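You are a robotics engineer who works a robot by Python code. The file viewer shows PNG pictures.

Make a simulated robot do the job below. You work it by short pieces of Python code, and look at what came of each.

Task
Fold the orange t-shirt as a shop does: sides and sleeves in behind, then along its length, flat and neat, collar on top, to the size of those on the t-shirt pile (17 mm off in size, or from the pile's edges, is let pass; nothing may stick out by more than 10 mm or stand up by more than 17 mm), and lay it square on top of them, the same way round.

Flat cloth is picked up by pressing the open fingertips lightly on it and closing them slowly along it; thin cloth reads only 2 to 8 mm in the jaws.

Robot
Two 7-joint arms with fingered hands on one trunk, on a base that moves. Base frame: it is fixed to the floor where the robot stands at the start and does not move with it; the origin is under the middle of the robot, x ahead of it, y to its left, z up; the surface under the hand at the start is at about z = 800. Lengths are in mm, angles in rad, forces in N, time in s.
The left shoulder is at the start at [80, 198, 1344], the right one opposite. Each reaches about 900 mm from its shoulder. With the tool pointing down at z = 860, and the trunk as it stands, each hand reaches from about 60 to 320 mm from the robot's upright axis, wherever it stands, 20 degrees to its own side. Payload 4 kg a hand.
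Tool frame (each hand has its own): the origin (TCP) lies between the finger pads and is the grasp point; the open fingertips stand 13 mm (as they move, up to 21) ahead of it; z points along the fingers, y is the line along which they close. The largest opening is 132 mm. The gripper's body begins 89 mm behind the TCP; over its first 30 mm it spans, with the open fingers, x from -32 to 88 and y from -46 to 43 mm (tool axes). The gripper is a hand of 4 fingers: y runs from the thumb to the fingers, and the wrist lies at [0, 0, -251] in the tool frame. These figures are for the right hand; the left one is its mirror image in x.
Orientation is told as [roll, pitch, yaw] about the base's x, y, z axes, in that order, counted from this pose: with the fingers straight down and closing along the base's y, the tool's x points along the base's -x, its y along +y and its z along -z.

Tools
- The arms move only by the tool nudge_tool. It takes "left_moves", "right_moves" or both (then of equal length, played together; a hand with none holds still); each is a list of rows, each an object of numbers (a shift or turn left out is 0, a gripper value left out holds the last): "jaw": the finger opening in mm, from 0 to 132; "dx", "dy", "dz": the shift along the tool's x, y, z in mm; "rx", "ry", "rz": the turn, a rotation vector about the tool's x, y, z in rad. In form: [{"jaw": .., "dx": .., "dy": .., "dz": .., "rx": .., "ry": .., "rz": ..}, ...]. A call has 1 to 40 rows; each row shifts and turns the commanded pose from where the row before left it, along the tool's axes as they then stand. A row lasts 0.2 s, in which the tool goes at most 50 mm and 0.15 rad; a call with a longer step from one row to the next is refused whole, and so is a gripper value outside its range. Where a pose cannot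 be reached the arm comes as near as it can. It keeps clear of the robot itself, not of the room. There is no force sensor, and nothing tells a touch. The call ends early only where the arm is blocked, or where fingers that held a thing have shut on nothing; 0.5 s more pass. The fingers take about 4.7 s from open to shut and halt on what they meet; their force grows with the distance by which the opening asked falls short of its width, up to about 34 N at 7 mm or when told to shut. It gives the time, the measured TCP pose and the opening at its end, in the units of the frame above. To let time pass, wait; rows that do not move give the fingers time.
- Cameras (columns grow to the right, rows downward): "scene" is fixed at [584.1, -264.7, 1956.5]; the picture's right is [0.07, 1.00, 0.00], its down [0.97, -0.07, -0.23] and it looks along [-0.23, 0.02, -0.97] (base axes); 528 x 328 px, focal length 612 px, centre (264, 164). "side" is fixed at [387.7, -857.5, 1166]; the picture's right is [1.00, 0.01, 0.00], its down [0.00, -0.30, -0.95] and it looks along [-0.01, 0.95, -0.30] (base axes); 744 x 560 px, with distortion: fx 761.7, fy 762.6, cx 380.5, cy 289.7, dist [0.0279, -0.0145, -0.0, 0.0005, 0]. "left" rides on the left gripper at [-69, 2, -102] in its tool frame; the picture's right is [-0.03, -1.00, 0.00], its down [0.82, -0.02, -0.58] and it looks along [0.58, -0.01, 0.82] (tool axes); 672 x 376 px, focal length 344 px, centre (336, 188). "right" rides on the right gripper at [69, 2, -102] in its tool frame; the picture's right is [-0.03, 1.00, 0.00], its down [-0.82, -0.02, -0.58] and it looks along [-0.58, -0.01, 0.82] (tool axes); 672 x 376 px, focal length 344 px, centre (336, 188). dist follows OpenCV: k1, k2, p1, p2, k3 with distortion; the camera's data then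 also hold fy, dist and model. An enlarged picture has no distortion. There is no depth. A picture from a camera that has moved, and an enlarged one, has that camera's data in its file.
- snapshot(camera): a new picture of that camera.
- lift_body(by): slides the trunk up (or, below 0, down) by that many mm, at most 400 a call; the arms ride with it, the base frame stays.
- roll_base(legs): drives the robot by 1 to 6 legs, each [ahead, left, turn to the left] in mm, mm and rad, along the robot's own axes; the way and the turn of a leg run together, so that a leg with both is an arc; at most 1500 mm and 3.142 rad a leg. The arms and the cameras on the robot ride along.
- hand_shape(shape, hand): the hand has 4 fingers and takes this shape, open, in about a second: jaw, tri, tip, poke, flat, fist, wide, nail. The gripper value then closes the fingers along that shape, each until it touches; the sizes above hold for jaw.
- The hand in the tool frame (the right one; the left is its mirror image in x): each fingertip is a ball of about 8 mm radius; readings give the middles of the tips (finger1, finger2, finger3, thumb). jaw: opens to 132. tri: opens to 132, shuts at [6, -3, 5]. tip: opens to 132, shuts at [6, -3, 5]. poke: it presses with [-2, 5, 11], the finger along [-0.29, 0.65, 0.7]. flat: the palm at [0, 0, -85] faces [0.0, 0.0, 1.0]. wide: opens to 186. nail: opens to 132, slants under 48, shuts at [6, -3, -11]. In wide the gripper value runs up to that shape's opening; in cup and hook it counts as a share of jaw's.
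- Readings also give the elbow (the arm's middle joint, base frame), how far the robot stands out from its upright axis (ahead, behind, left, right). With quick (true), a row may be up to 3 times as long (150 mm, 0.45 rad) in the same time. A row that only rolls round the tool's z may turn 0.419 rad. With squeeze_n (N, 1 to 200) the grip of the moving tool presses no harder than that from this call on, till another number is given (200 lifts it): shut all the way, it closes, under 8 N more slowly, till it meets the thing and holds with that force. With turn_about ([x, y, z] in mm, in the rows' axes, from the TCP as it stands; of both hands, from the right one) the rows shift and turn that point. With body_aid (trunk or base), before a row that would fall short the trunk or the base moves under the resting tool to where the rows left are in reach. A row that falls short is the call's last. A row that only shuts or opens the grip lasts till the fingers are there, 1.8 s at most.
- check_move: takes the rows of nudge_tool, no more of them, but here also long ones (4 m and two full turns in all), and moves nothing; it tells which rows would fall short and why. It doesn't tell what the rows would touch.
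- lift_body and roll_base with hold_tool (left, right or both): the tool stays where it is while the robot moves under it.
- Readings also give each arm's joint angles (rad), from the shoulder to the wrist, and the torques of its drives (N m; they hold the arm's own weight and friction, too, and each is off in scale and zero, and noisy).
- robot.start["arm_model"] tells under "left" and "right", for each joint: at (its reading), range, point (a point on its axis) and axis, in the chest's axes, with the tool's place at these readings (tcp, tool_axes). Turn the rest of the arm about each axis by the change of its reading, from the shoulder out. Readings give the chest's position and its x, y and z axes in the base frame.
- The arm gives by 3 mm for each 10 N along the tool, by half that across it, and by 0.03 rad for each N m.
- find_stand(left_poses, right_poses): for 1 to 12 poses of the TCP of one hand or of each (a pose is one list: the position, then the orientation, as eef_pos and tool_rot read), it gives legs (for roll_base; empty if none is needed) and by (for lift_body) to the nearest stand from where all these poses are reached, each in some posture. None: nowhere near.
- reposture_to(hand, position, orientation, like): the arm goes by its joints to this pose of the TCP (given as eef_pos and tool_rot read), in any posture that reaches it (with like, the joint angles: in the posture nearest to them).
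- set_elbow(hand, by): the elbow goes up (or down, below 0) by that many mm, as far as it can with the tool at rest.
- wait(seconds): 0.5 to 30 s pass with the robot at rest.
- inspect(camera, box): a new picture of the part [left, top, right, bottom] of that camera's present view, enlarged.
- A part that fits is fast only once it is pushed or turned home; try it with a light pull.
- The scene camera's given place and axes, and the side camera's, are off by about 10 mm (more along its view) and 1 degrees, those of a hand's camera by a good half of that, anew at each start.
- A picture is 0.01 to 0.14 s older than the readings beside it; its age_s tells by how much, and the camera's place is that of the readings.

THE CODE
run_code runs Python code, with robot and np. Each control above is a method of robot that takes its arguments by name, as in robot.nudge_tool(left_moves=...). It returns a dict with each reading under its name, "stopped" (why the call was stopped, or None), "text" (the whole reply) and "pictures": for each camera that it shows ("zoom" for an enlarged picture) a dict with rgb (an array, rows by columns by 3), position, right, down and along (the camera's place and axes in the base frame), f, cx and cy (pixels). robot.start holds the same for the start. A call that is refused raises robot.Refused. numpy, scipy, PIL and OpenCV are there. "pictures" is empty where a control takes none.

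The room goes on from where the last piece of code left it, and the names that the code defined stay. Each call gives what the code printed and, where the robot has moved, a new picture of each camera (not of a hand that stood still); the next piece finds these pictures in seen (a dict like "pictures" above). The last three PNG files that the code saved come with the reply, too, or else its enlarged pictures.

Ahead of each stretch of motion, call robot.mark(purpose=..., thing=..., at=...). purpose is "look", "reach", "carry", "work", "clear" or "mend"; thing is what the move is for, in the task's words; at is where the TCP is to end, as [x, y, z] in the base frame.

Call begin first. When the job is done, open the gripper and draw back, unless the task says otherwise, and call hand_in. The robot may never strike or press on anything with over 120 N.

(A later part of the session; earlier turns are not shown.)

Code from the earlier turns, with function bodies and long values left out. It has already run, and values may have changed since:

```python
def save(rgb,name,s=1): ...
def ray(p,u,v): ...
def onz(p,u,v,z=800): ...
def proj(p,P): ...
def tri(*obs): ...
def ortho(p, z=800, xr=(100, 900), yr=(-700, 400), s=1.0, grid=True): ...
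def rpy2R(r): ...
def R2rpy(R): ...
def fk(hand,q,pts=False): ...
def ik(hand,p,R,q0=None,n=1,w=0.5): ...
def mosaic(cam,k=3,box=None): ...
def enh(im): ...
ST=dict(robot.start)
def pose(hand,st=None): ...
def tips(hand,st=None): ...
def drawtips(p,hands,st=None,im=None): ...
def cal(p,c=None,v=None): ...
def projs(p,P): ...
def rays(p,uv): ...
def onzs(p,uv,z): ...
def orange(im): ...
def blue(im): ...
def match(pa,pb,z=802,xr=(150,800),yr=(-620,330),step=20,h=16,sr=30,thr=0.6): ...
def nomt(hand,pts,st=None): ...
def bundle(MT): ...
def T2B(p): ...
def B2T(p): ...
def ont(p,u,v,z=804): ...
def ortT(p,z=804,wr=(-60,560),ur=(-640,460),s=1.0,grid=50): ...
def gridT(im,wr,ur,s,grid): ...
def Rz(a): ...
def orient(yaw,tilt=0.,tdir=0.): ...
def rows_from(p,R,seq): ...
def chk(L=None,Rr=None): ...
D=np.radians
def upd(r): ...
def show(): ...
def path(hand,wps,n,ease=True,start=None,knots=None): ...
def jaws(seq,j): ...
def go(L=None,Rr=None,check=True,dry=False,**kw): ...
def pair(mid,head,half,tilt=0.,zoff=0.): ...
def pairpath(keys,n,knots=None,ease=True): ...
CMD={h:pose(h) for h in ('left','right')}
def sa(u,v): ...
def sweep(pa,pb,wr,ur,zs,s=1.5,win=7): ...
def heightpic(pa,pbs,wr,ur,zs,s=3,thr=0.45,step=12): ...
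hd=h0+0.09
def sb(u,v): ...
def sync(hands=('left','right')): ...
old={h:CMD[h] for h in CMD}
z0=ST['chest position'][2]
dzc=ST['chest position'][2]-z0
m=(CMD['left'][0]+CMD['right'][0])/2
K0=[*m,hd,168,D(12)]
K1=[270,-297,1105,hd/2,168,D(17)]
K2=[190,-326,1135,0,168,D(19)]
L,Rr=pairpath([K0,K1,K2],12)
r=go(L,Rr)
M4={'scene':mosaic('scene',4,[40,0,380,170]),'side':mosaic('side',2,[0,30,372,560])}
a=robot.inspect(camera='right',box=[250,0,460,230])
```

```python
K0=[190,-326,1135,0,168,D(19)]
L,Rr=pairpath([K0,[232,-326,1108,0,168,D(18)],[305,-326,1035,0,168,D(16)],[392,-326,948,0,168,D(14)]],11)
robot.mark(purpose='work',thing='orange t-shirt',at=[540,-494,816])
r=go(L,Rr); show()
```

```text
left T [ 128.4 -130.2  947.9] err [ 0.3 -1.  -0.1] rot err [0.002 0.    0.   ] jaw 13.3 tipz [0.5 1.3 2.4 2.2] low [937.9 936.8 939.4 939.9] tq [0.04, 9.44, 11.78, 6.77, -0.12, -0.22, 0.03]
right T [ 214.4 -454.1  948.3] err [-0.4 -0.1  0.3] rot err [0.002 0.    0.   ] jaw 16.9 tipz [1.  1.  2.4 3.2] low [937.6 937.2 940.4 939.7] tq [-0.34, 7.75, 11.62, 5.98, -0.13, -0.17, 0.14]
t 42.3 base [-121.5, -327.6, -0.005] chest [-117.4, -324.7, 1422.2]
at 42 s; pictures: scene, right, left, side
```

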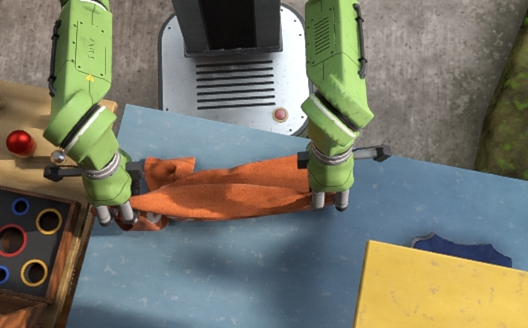

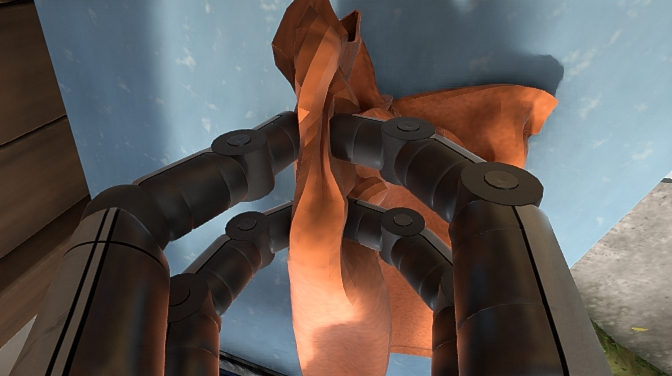

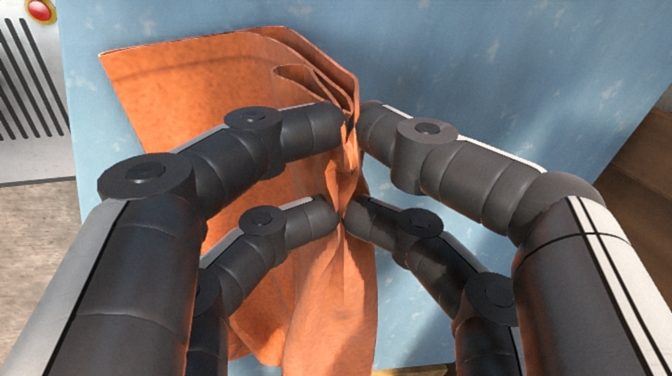

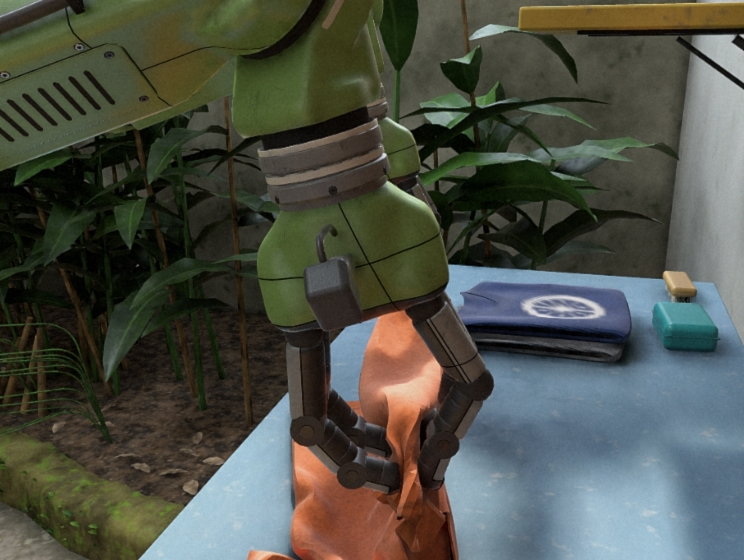

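```python
M5={'scene':mosaic('scene',4,[70,120,380,260]),'right':mosaic('right',2),'left':mosaic('left',2)}
C5={c:cal(M5[c]) for c in M5}
save(M5['scene']['rgb'],'a.png'); save(M5['right']['rgb'],'b.png'); save(M5['left']['rgb'],'c.png')
print(ont(C5['right'],1112,196,805),ont(C5['left'],198,106,802))
```

```text
[  98.3 -470.6  805. ] [  17.1 -147.9  802. ]
at 43 s; pictures: a.png, b.png, c.png
```

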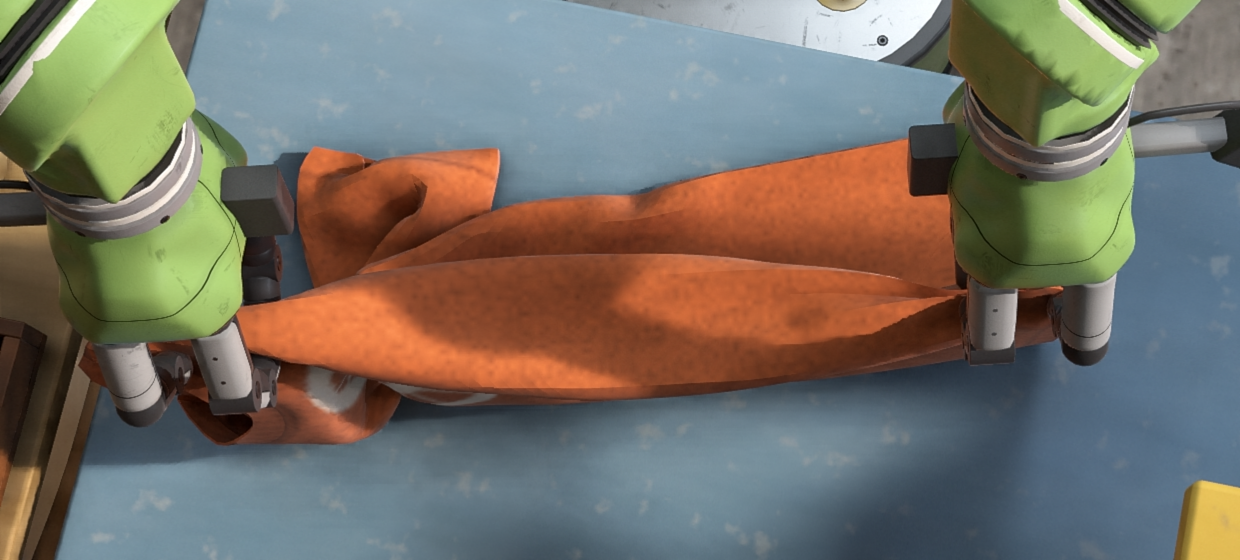

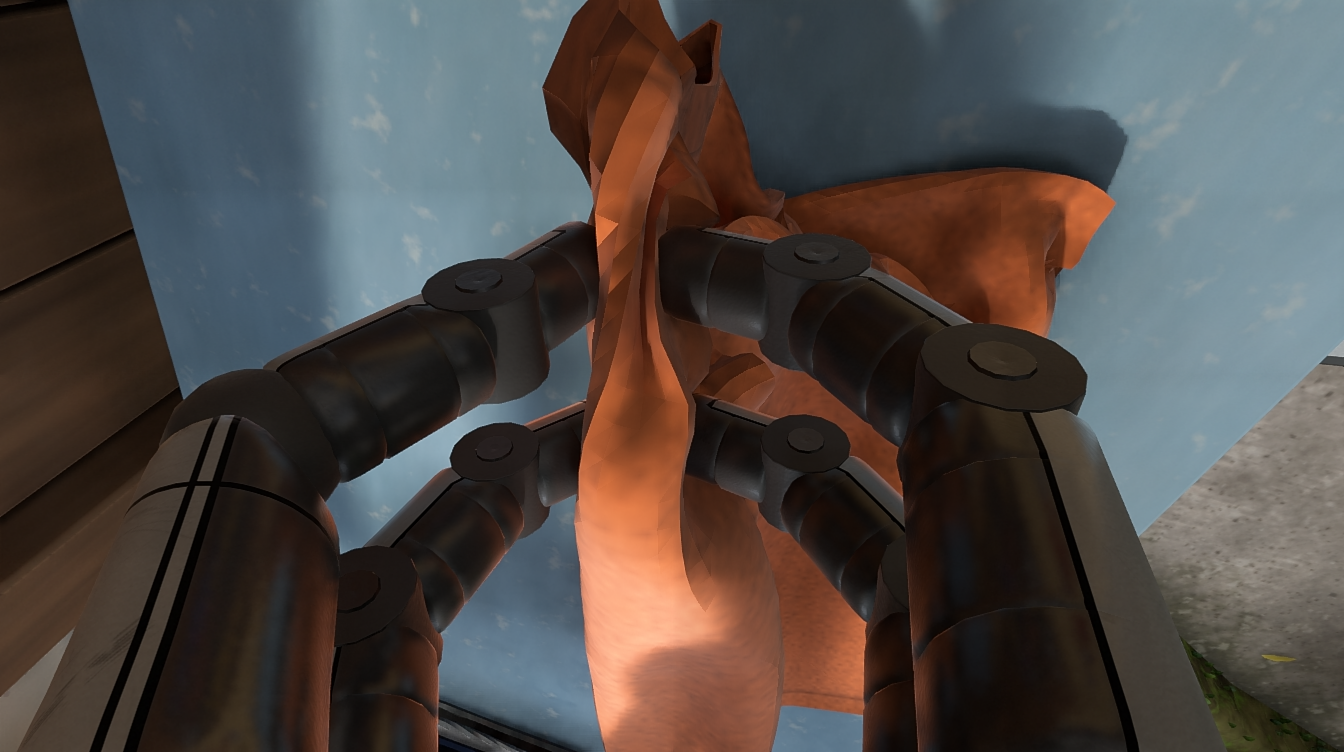

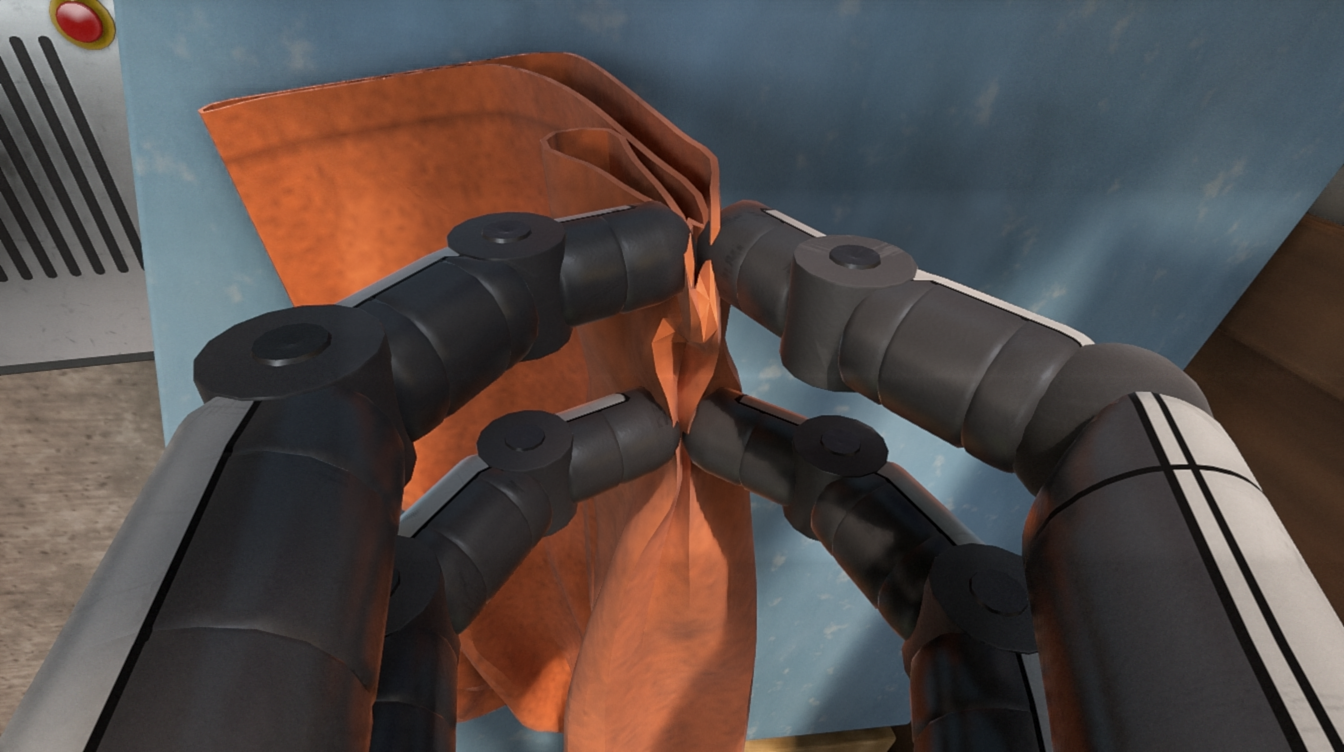

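```python
robot.mark(purpose='work',thing='orange t-shirt',at=[550,-494,817])
r=robot.lift_body(by=-135,hold_tool='both'); upd(r); show(); sync()
m=(CMD['left'][0]+CMD['right'][0])/2
L,Rr=pairpath([[*m,0,168,D(14)],[465,-326,878,0,168.5,D(13)],[520,-326,832,0,169,D(7)],[552,-326,819,0,169,D(2)]],11)
go(L,Rr,dry=True)
```

```text
left T [ 128.  -130.5  949.5] err [-0.1 -1.2  1.5] rot err [0.002 0.    0.   ] jaw 13.3 tipz [0.5 1.3 2.4 2.2] low [939.5 938.4 941.  941.5] tq [-0.37, 9.78, 11.99, 6.47, -0.04, -0.24, 0.05]
right T [ 214.4 -453.7  949.9] err [-0.3  0.3  1.9] rot err [0.002 0.    0.   ] jaw 16.9 tipz [1.  1.  2.4 3.2] low [939.2 938.8 942.  941.3] tq [-0.2, 8.34, 11.53, 5.62, -0.06, -0.18, 0.13]
t 46.2 base [-121.5, -327.6, -0.005] chest [-117.5, -324.8, 1364.0]
left_moves 11 25.3 0.041
right_moves 11 25.3 0.041
left hand would fall short: row 11 (row 11: the arm is stretched; short by 3.0 mm and 0.0 rad; the last pose is in reach with the trunk moved by -150.0 mm; with body_aid the robot looks for a place from which the rows are in reach)
right hand would fall short: row 11 (row 11: the arm is stretched; short by 4.0 mm and 0.017 rad; the last pose is in reach with the trunk moved by -150.0 mm; with body_aid the robot looks for a place from which the rows are in reach)
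at 46 s; pictures: scene, side
```

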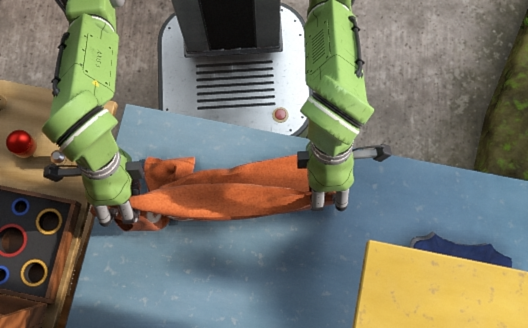

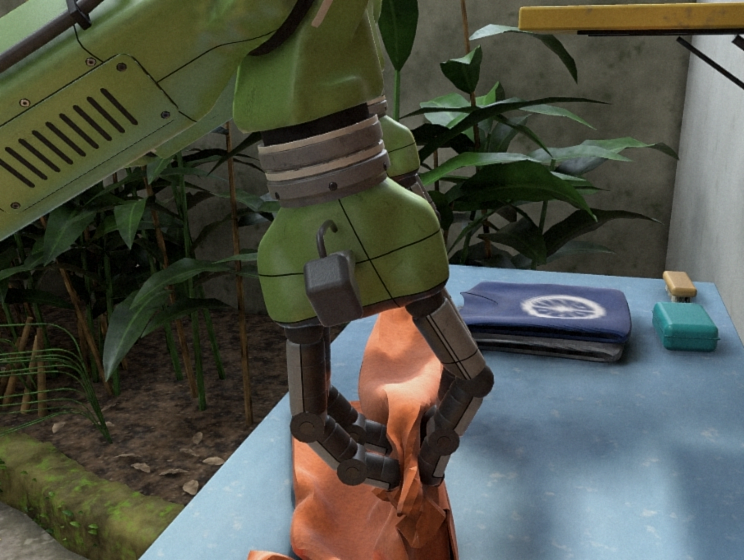

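```python
print(r['text'][:300])
L,Rr=pairpath([[*m,0,168,D(14)],[465,-326,878,0,168.5,D(13)],[515,-326,834,0,169,D(8)],[545,-326,820,0,169,D(5)]],11)
robot.mark(purpose='work',thing='orange t-shirt',at=Rr[-1][0].round(0).tolist())
r=go(L,Rr); show()
```

```text
t: 46.2
left_eef_pos: [391.9, -159.2, 949.5]
left_tool_rot: [-0.244, -0.002, 1.571]
left_grip_width: 13.3
left_shape: jaw
left_fingertips: [[-18.1, 6.3, 0.5], [18.0, 7.4, 1.3], [18.1, -7.7, 2.4], [-18.4, -8.8, 2.2]]
left_joint angles: [-0.084, -0.19, 0.738, 1.539, 2.253, 2.335, -0.785]
left_joint to
left T [276.3 -88.3 820.5] err [1.  0.2 0.5] rot err [ 0.003 -0.007  0.   ] jaw 13.3 tipz [1.1 1.3 2.4 2.2] low [810.8 810.5 810.8 811.2] tq [-0.34, 19.53, 12.44, 6.42, 0.11, -0.29, 0.1]
right T [ 363.5 -414.7  820.8] err [0.8 0.4 0.8] rot err [ 0.003 -0.005  0.   ] jaw 16.6 tipz [1.  1.  2.4 3.2] low [811.1 811.1 811.4 810.5] tq [-0.34, 16.5, 11.35, 4.57, -0.02, -0.18, 0.22]
t 48.9 base [-121.5, -327.6, -0.005] chest [-116.4, -324.8, 1364.1]
at 49 s; pictures: scene, right, left, side
```

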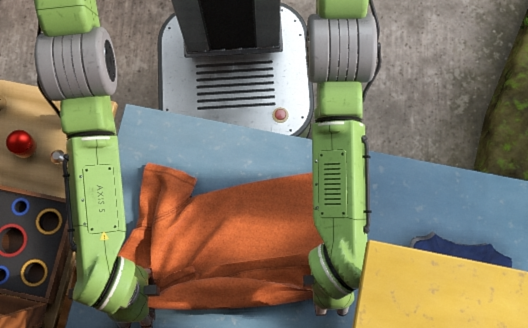

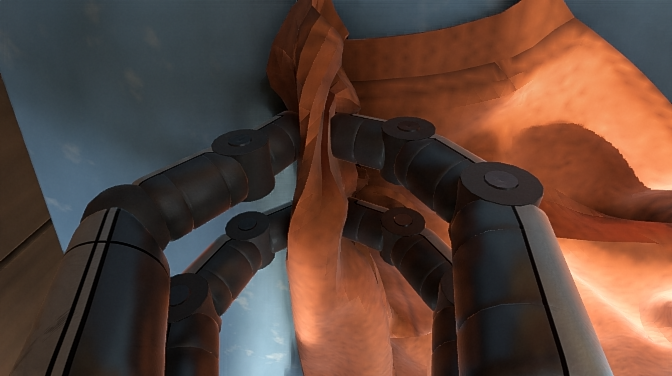

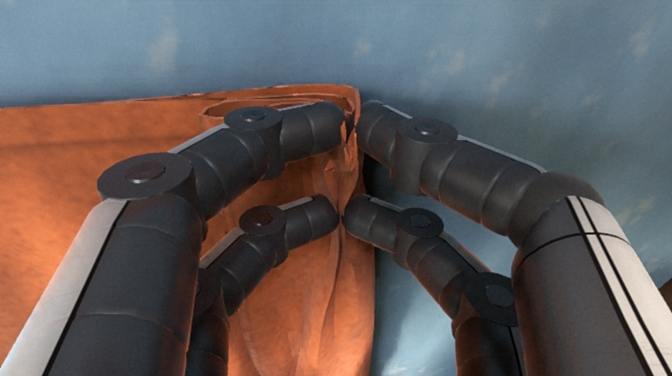

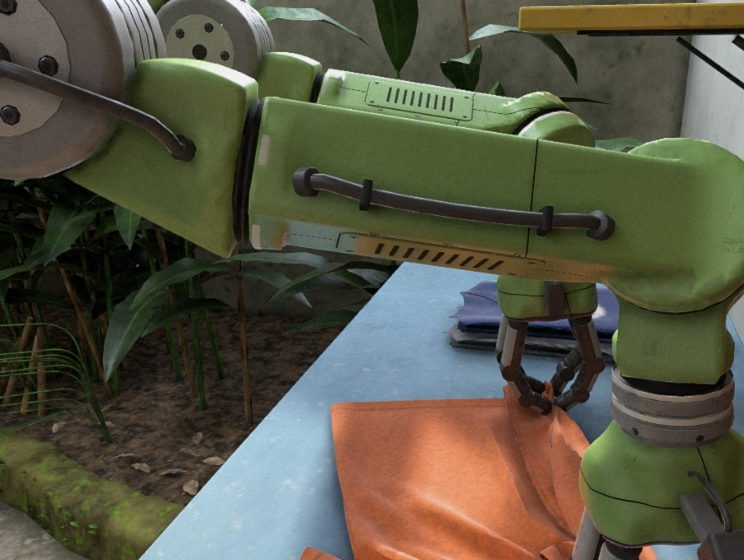

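```python
M6={'scene':mosaic('scene',4,[90,140,380,328]),'right':mosaic('right',2),'side':mosaic('side',3,[280,360,640,560])}
C6={c:cal(M6[c]) for c in M6}
save(M6['scene']['rgb'],'a.png'); save(M6['right']['rgb'],'b.png'); save(M6['side']['rgb'],'c.png')
```

```text
at 49 s; pictures: a.png, b.png, c.png
```

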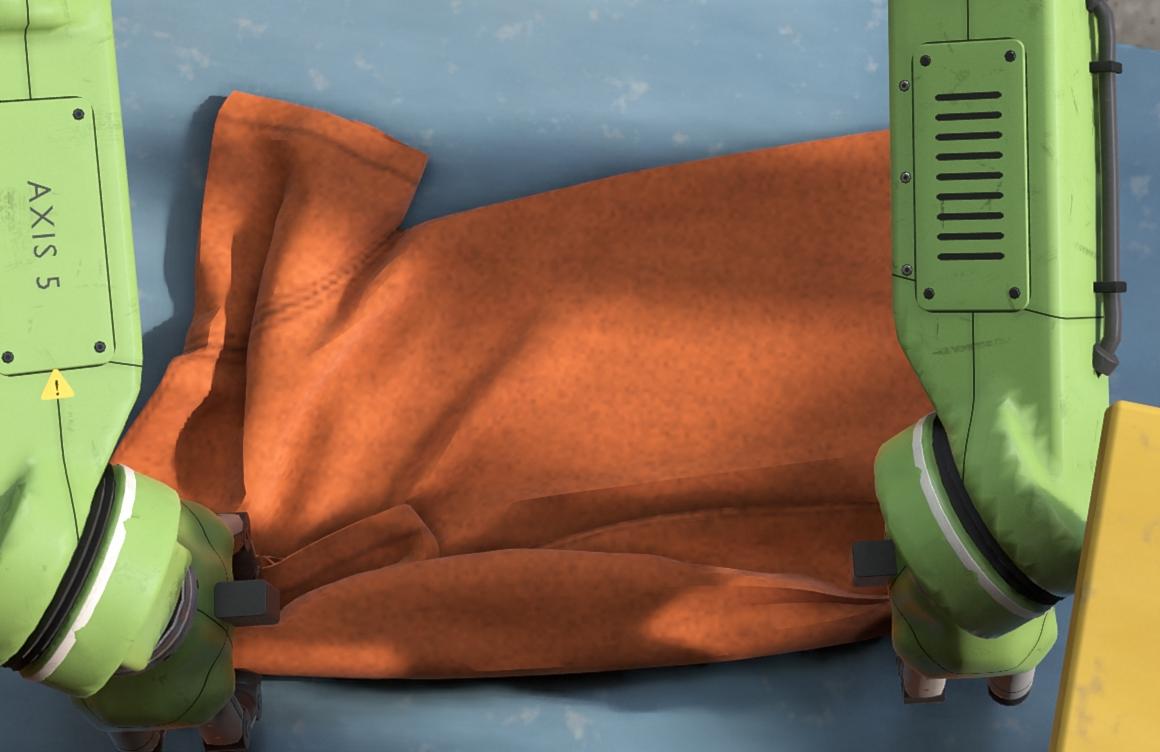

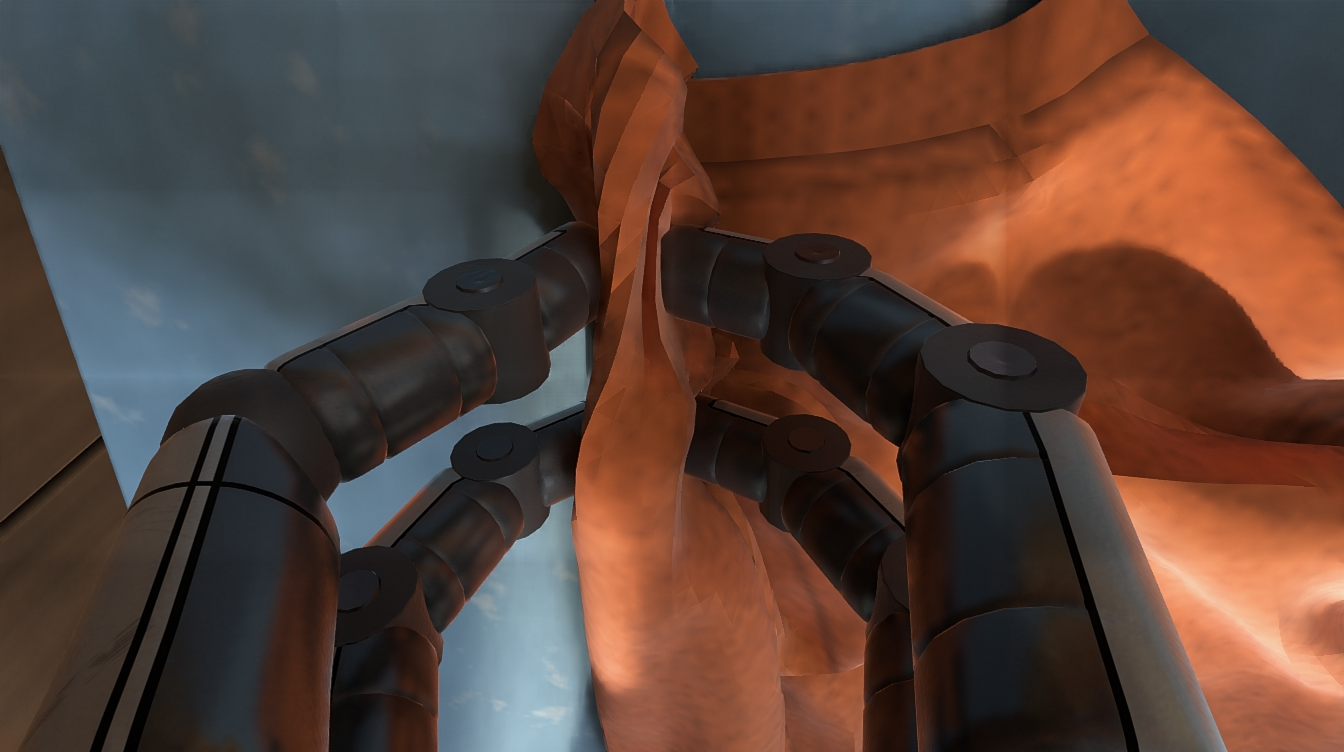

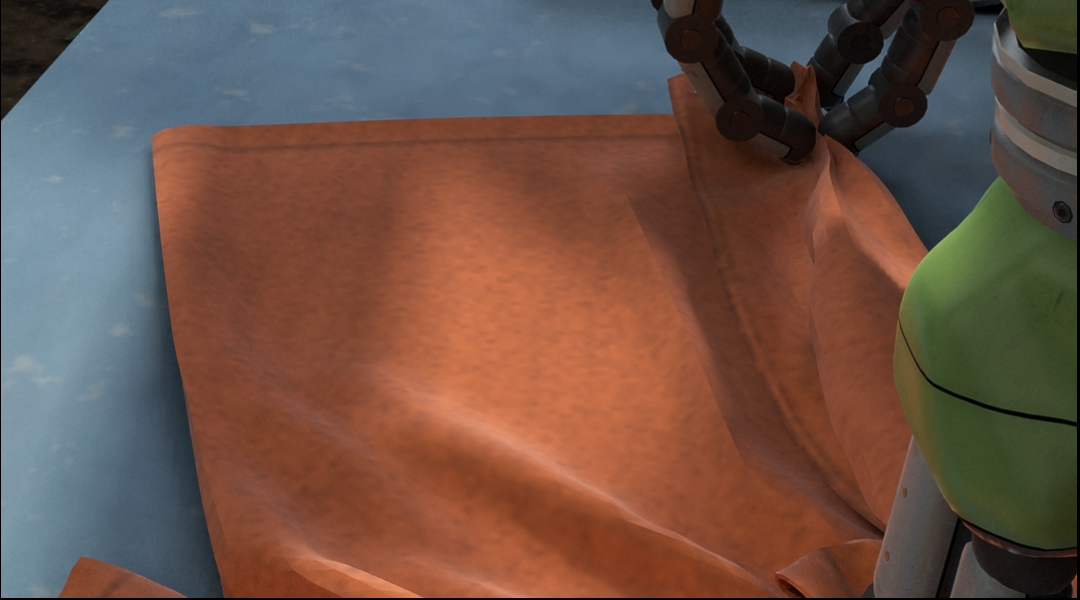

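```python
p0,Q0=CMD['right']
seq=[(p0+[2*i,0,0.3*i],orient(np.pi/2,D(5+0.6*i)),j) for i,j in enumerate([24,30,36,42,48,54],1)]
seq+=jaws(path('right',[(p0+[12,-3,40],orient(np.pi/2,D(9))),(p0+[-10,-50,105],orient(np.pi/2,D(8)))],7,start=seq[-1][:2]),54)
robot.mark(purpose='clear',thing='orange t-shirt',at=seq[-1][0].round(0).tolist())
r=go(None,seq); show()
```

```text
left T [276.5 -88.7 820.3] err [ 1.1 -0.2  0.3] rot err [ 0.004 -0.005  0.   ] jaw 13.3 tipz [1.1 1.3 2.4 2.2] low [810.6 810.3 810.5 811. ] tq [-0.22, 19.43, 12.73, 6.02, 0.05, -0.23, 0.02]
right T [ 366.4 -466.7  925.1] err [ 0.2 -0.6  0.1] rot err [ 0.003 -0.001 -0.002] jaw 53.6 tipz [4.8 5.8 4.8 4.9] low [907.4 906.4 917.3 917.2] tq [-0.09, 15.86, 13.01, 5.68, 0.02, -0.13, 0.27]
t 52.0 base [-121.5, -327.6, -0.005] chest [-115.6, -325.2, 1364.0]
at 52 s; pictures: scene, right, side
```

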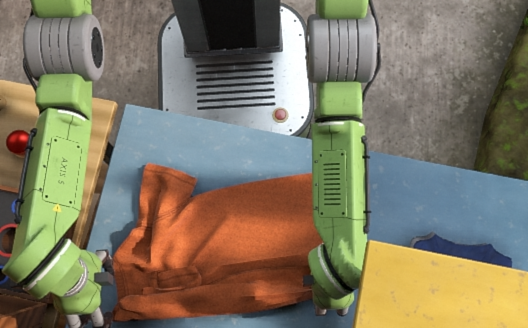

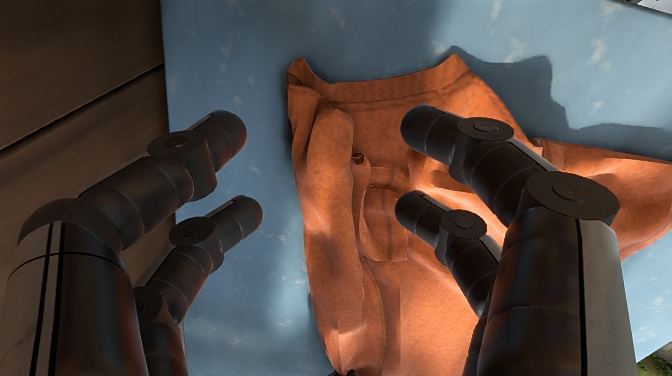

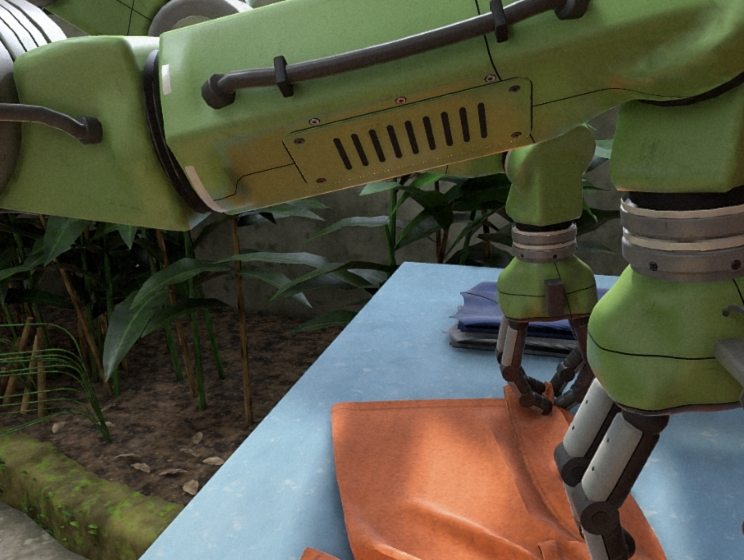

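```python
M7={'scene':mosaic('scene',5,[95,150,340,328]),'right':mosaic('right',3)}
C7={c:cal(M7[c]) for c in M7}
save(ortT(C7['scene'],z=810,wr=(30,420),ur=(-520,-60),s=3,grid=50),'a.png'); save(M7['right']['rgb'][100:1128,700:2016],'b.png')
save(heightpic(C7['scene'],[C7['right']],(180,420),(-500,-180),np.arange(800,850,1.0),s=4,step=9),'c.png')
```

```text
at 52 s; pictures: a.png, b.png, c.png
```

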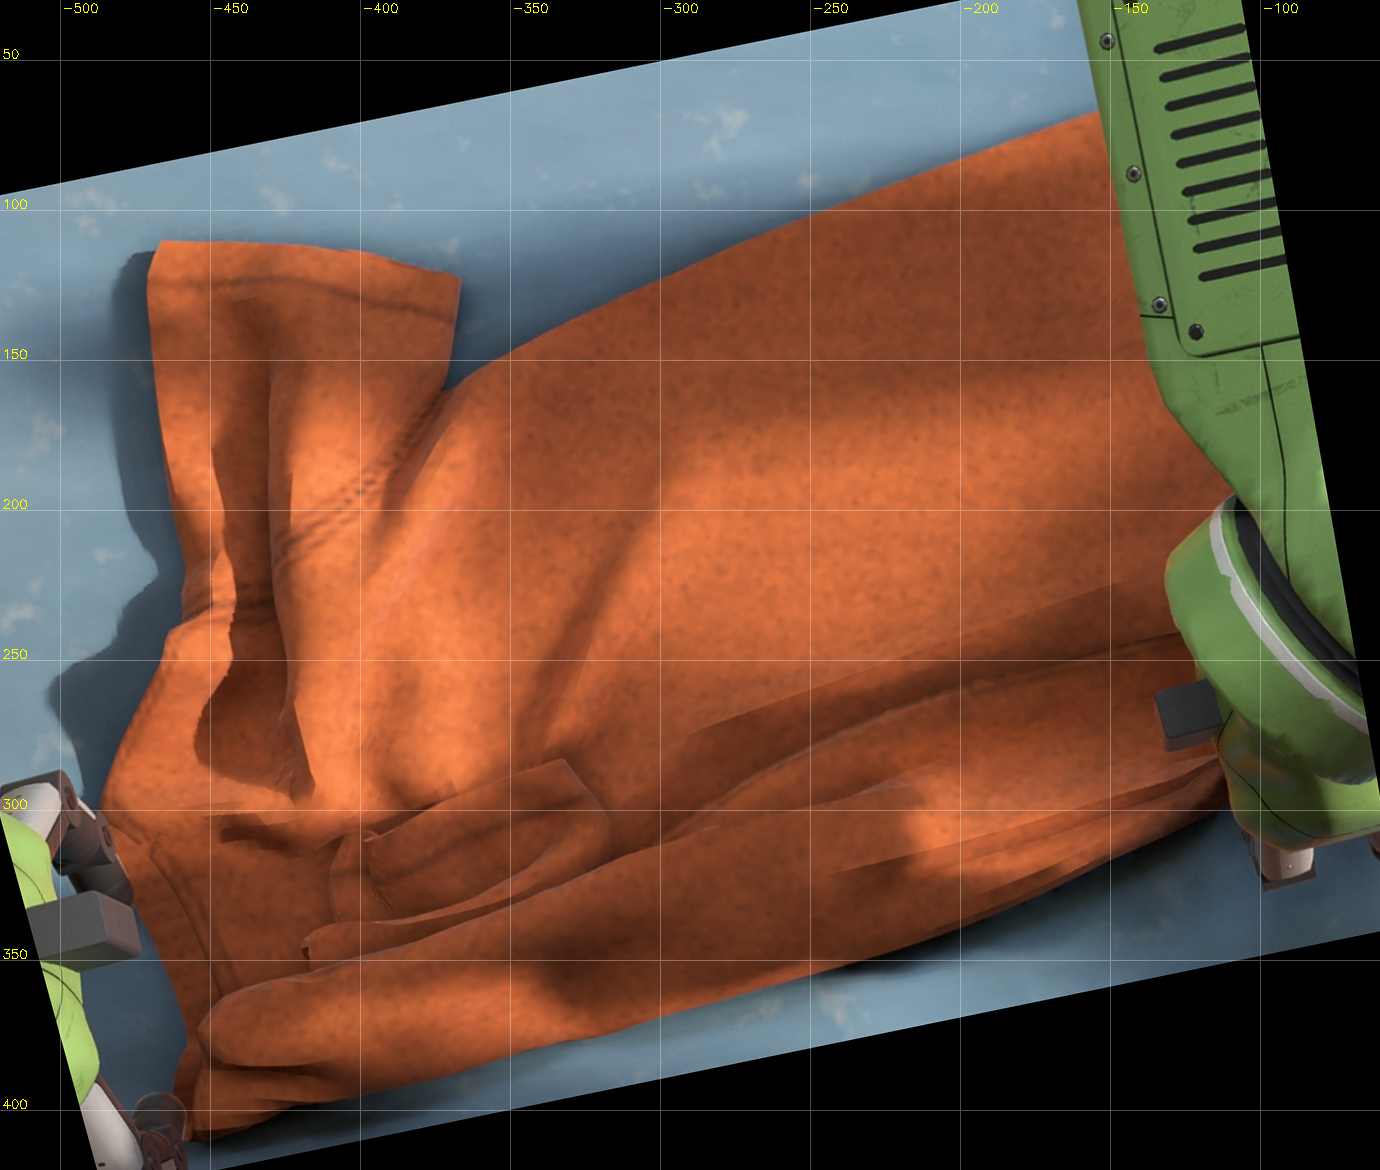

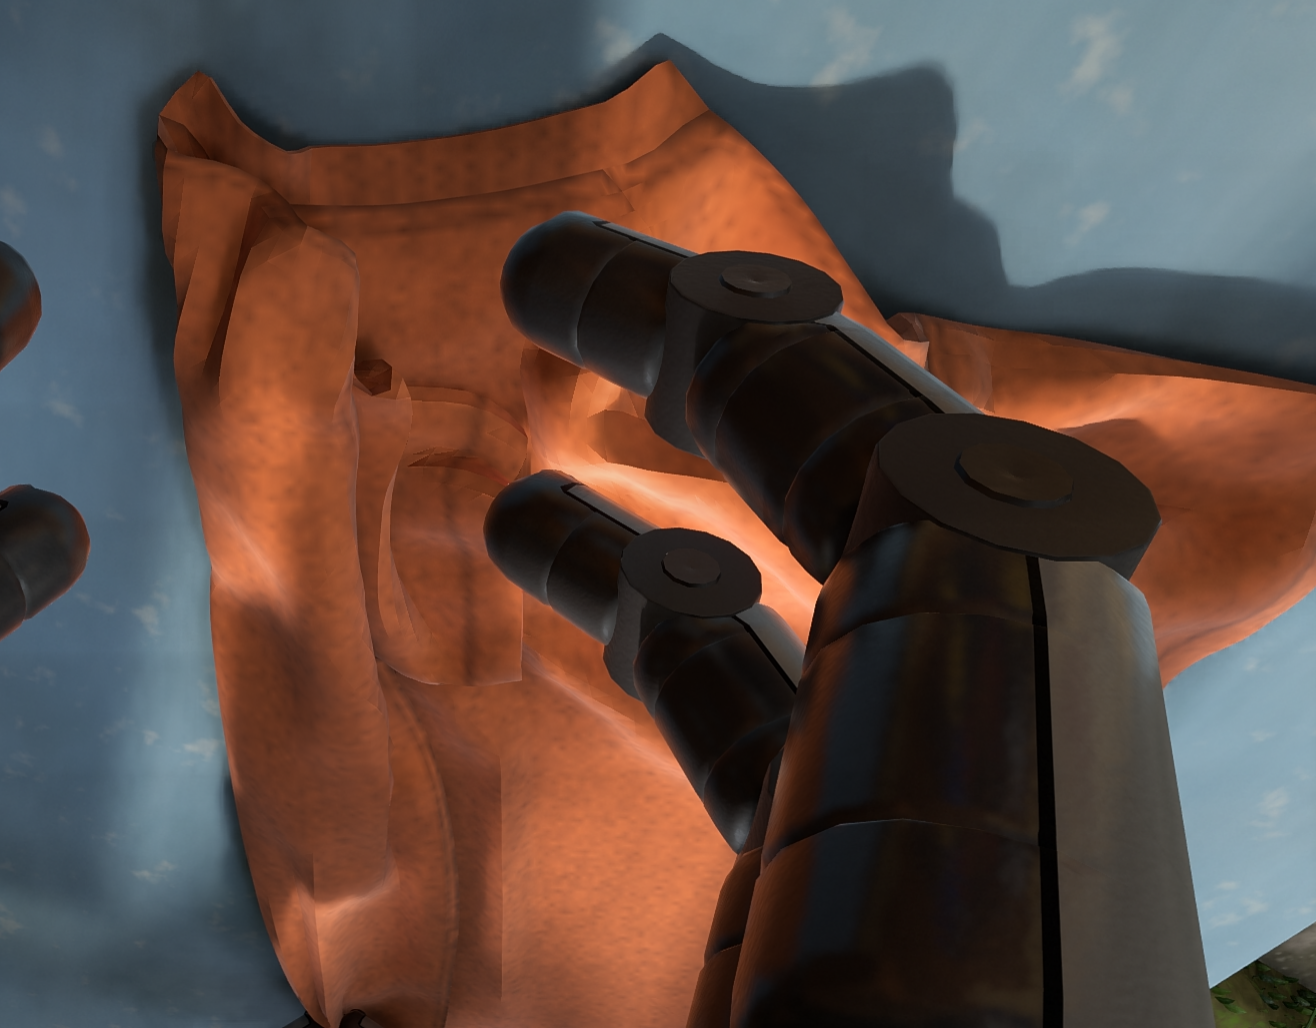

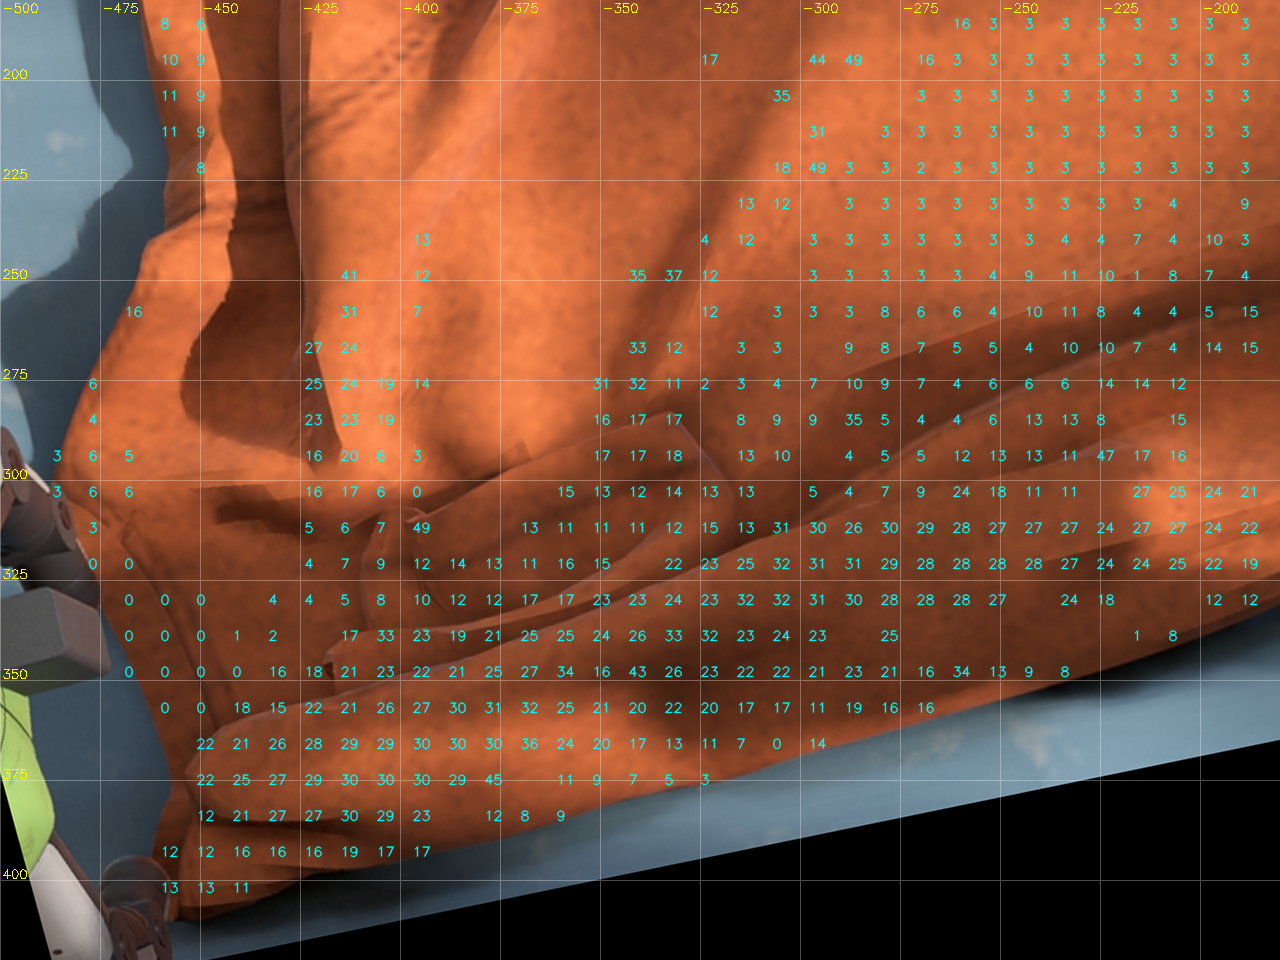

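```python
p0,Q0=CMD['left']
seq=[(p0+[2.6*i,0,0.8*i],orient(np.pi/2,D(5+1.0*i)),j) for i,j in enumerate([20,26,32,38,44],1)]
seq+=[(p0+[20,0,11],orient(np.pi/2,D(11.5)),48),(p0+[32,0,16],orient(np.pi/2,D(14)),48),(p0+[45,0,17],orient(np.pi/2,D(17)),48),(p0+[54,0,20],orient(np.pi/2,D(20)),48)]
seq+=jaws(path('left',[(p0+[45,2,48],orient(np.pi/2,D(24))),(p0+[-50,35,80],orient(np.pi/2,D(20)))],7,start=seq[-1][:2]),48)
def shelfgap(seq):
    g=[]
    for s in seq:
        best=1e9
        for d,rad in [(60,50),(110,55),(180,45),(251,60)]:
            P=B2T(s[0]-s[1][:,2]*d); q=np.clip(P,[228,-79,1162],[600,500,1190]); best=min(best,np.linalg.norm(P-q)-rad)
        g.append(round(best))
    return g
print(shelfgap(seq))
robot.mark(purpose='clear',thing='orange t-shirt',at=seq[-1][0].round(0).tolist())
r=go(seq,None); show()
```

```text
[33, 33, 33, 33, 33, 27, 24, 27, 28, 17, 8, -2, -4, 6, 23, 37]
left T [218.6 -67.4 900. ] err [0.7 0.3 0. ] rot err [ 0.002 -0.003  0.   ] jaw 47.2 tipz [4.8 4.7 6.2 6. ] low [876.7 876.3 896.9 897.5] tq [-0.58, 14.16, 12.23, 6.19, 0.03, -0.31, 0.02]
right T [ 366.2 -466.2  924.7] err [ 0.1 -0.1 -0.3] rot err [ 0.002 -0.    -0.002] jaw 53.6 tipz [4.8 5.8 4.8 4.9] low [907.  906.  916.9 916.8] tq [-0.35, 15.66, 13.37, 5.87, -0.15, 0.0, 0.23]
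t 56.1 base [-121.5, -327.6, -0.005] chest [-116.4, -324.7, 1364.0]
at 56 s; pictures: scene, left, side
```

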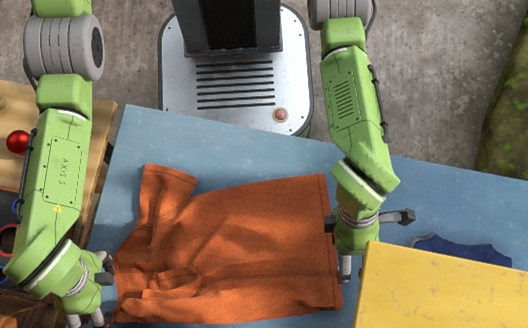

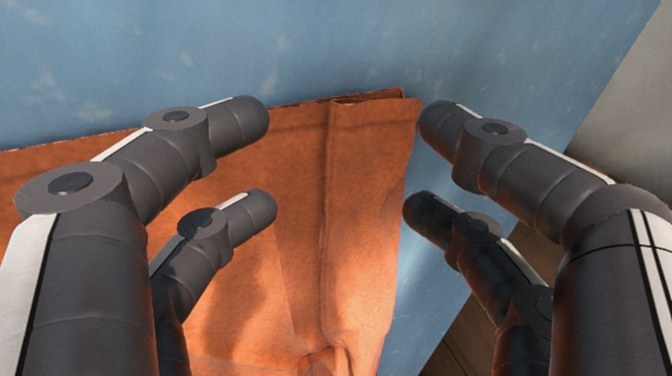

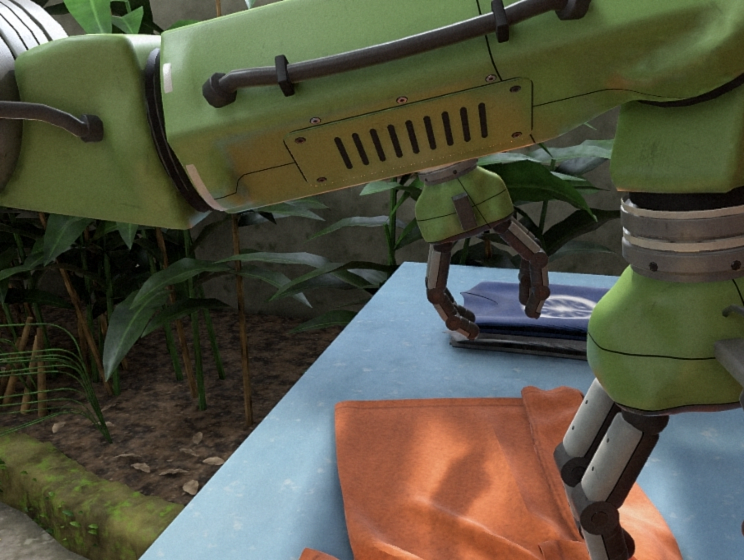

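```python
_go=go
def go(L=None,Rr=None,mingap=8,**kw):
    for s in (L,Rr):
        if s:
            g=min(shelfgap(s))
            if kw.get('dry'): print('shelf gap',g)
            elif g<mingap: raise RuntimeError(f'too near the shelf: {g}')
    return _go(L,Rr,**kw)
def look(scene=(5,[95,130,380,328]),hands=('left','right'),side=None):
    C={'scene':cal(mosaic('scene',*scene))}
    for h in hands: C[h]=cal(mosaic(h,3))
    if side: C['side']=cal(mosaic('side',*side))
    return C
C8=look(side=(3,[280,360,700,560]))
save(ortT(C8['scene'],z=806,wr=(20,420),ur=(-520,0),s=2.8,grid=50),'a.png'); save(ortT(C8['left'],z=806,wr=(20,420),ur=(-520,0),s=2.8,grid=50),'b.png')
save(C8['left']['rgb'][200:1128,700:1400],'c.png',1.3)
```

```text
at 56 s; pictures: a.png, b.png, c.png
```

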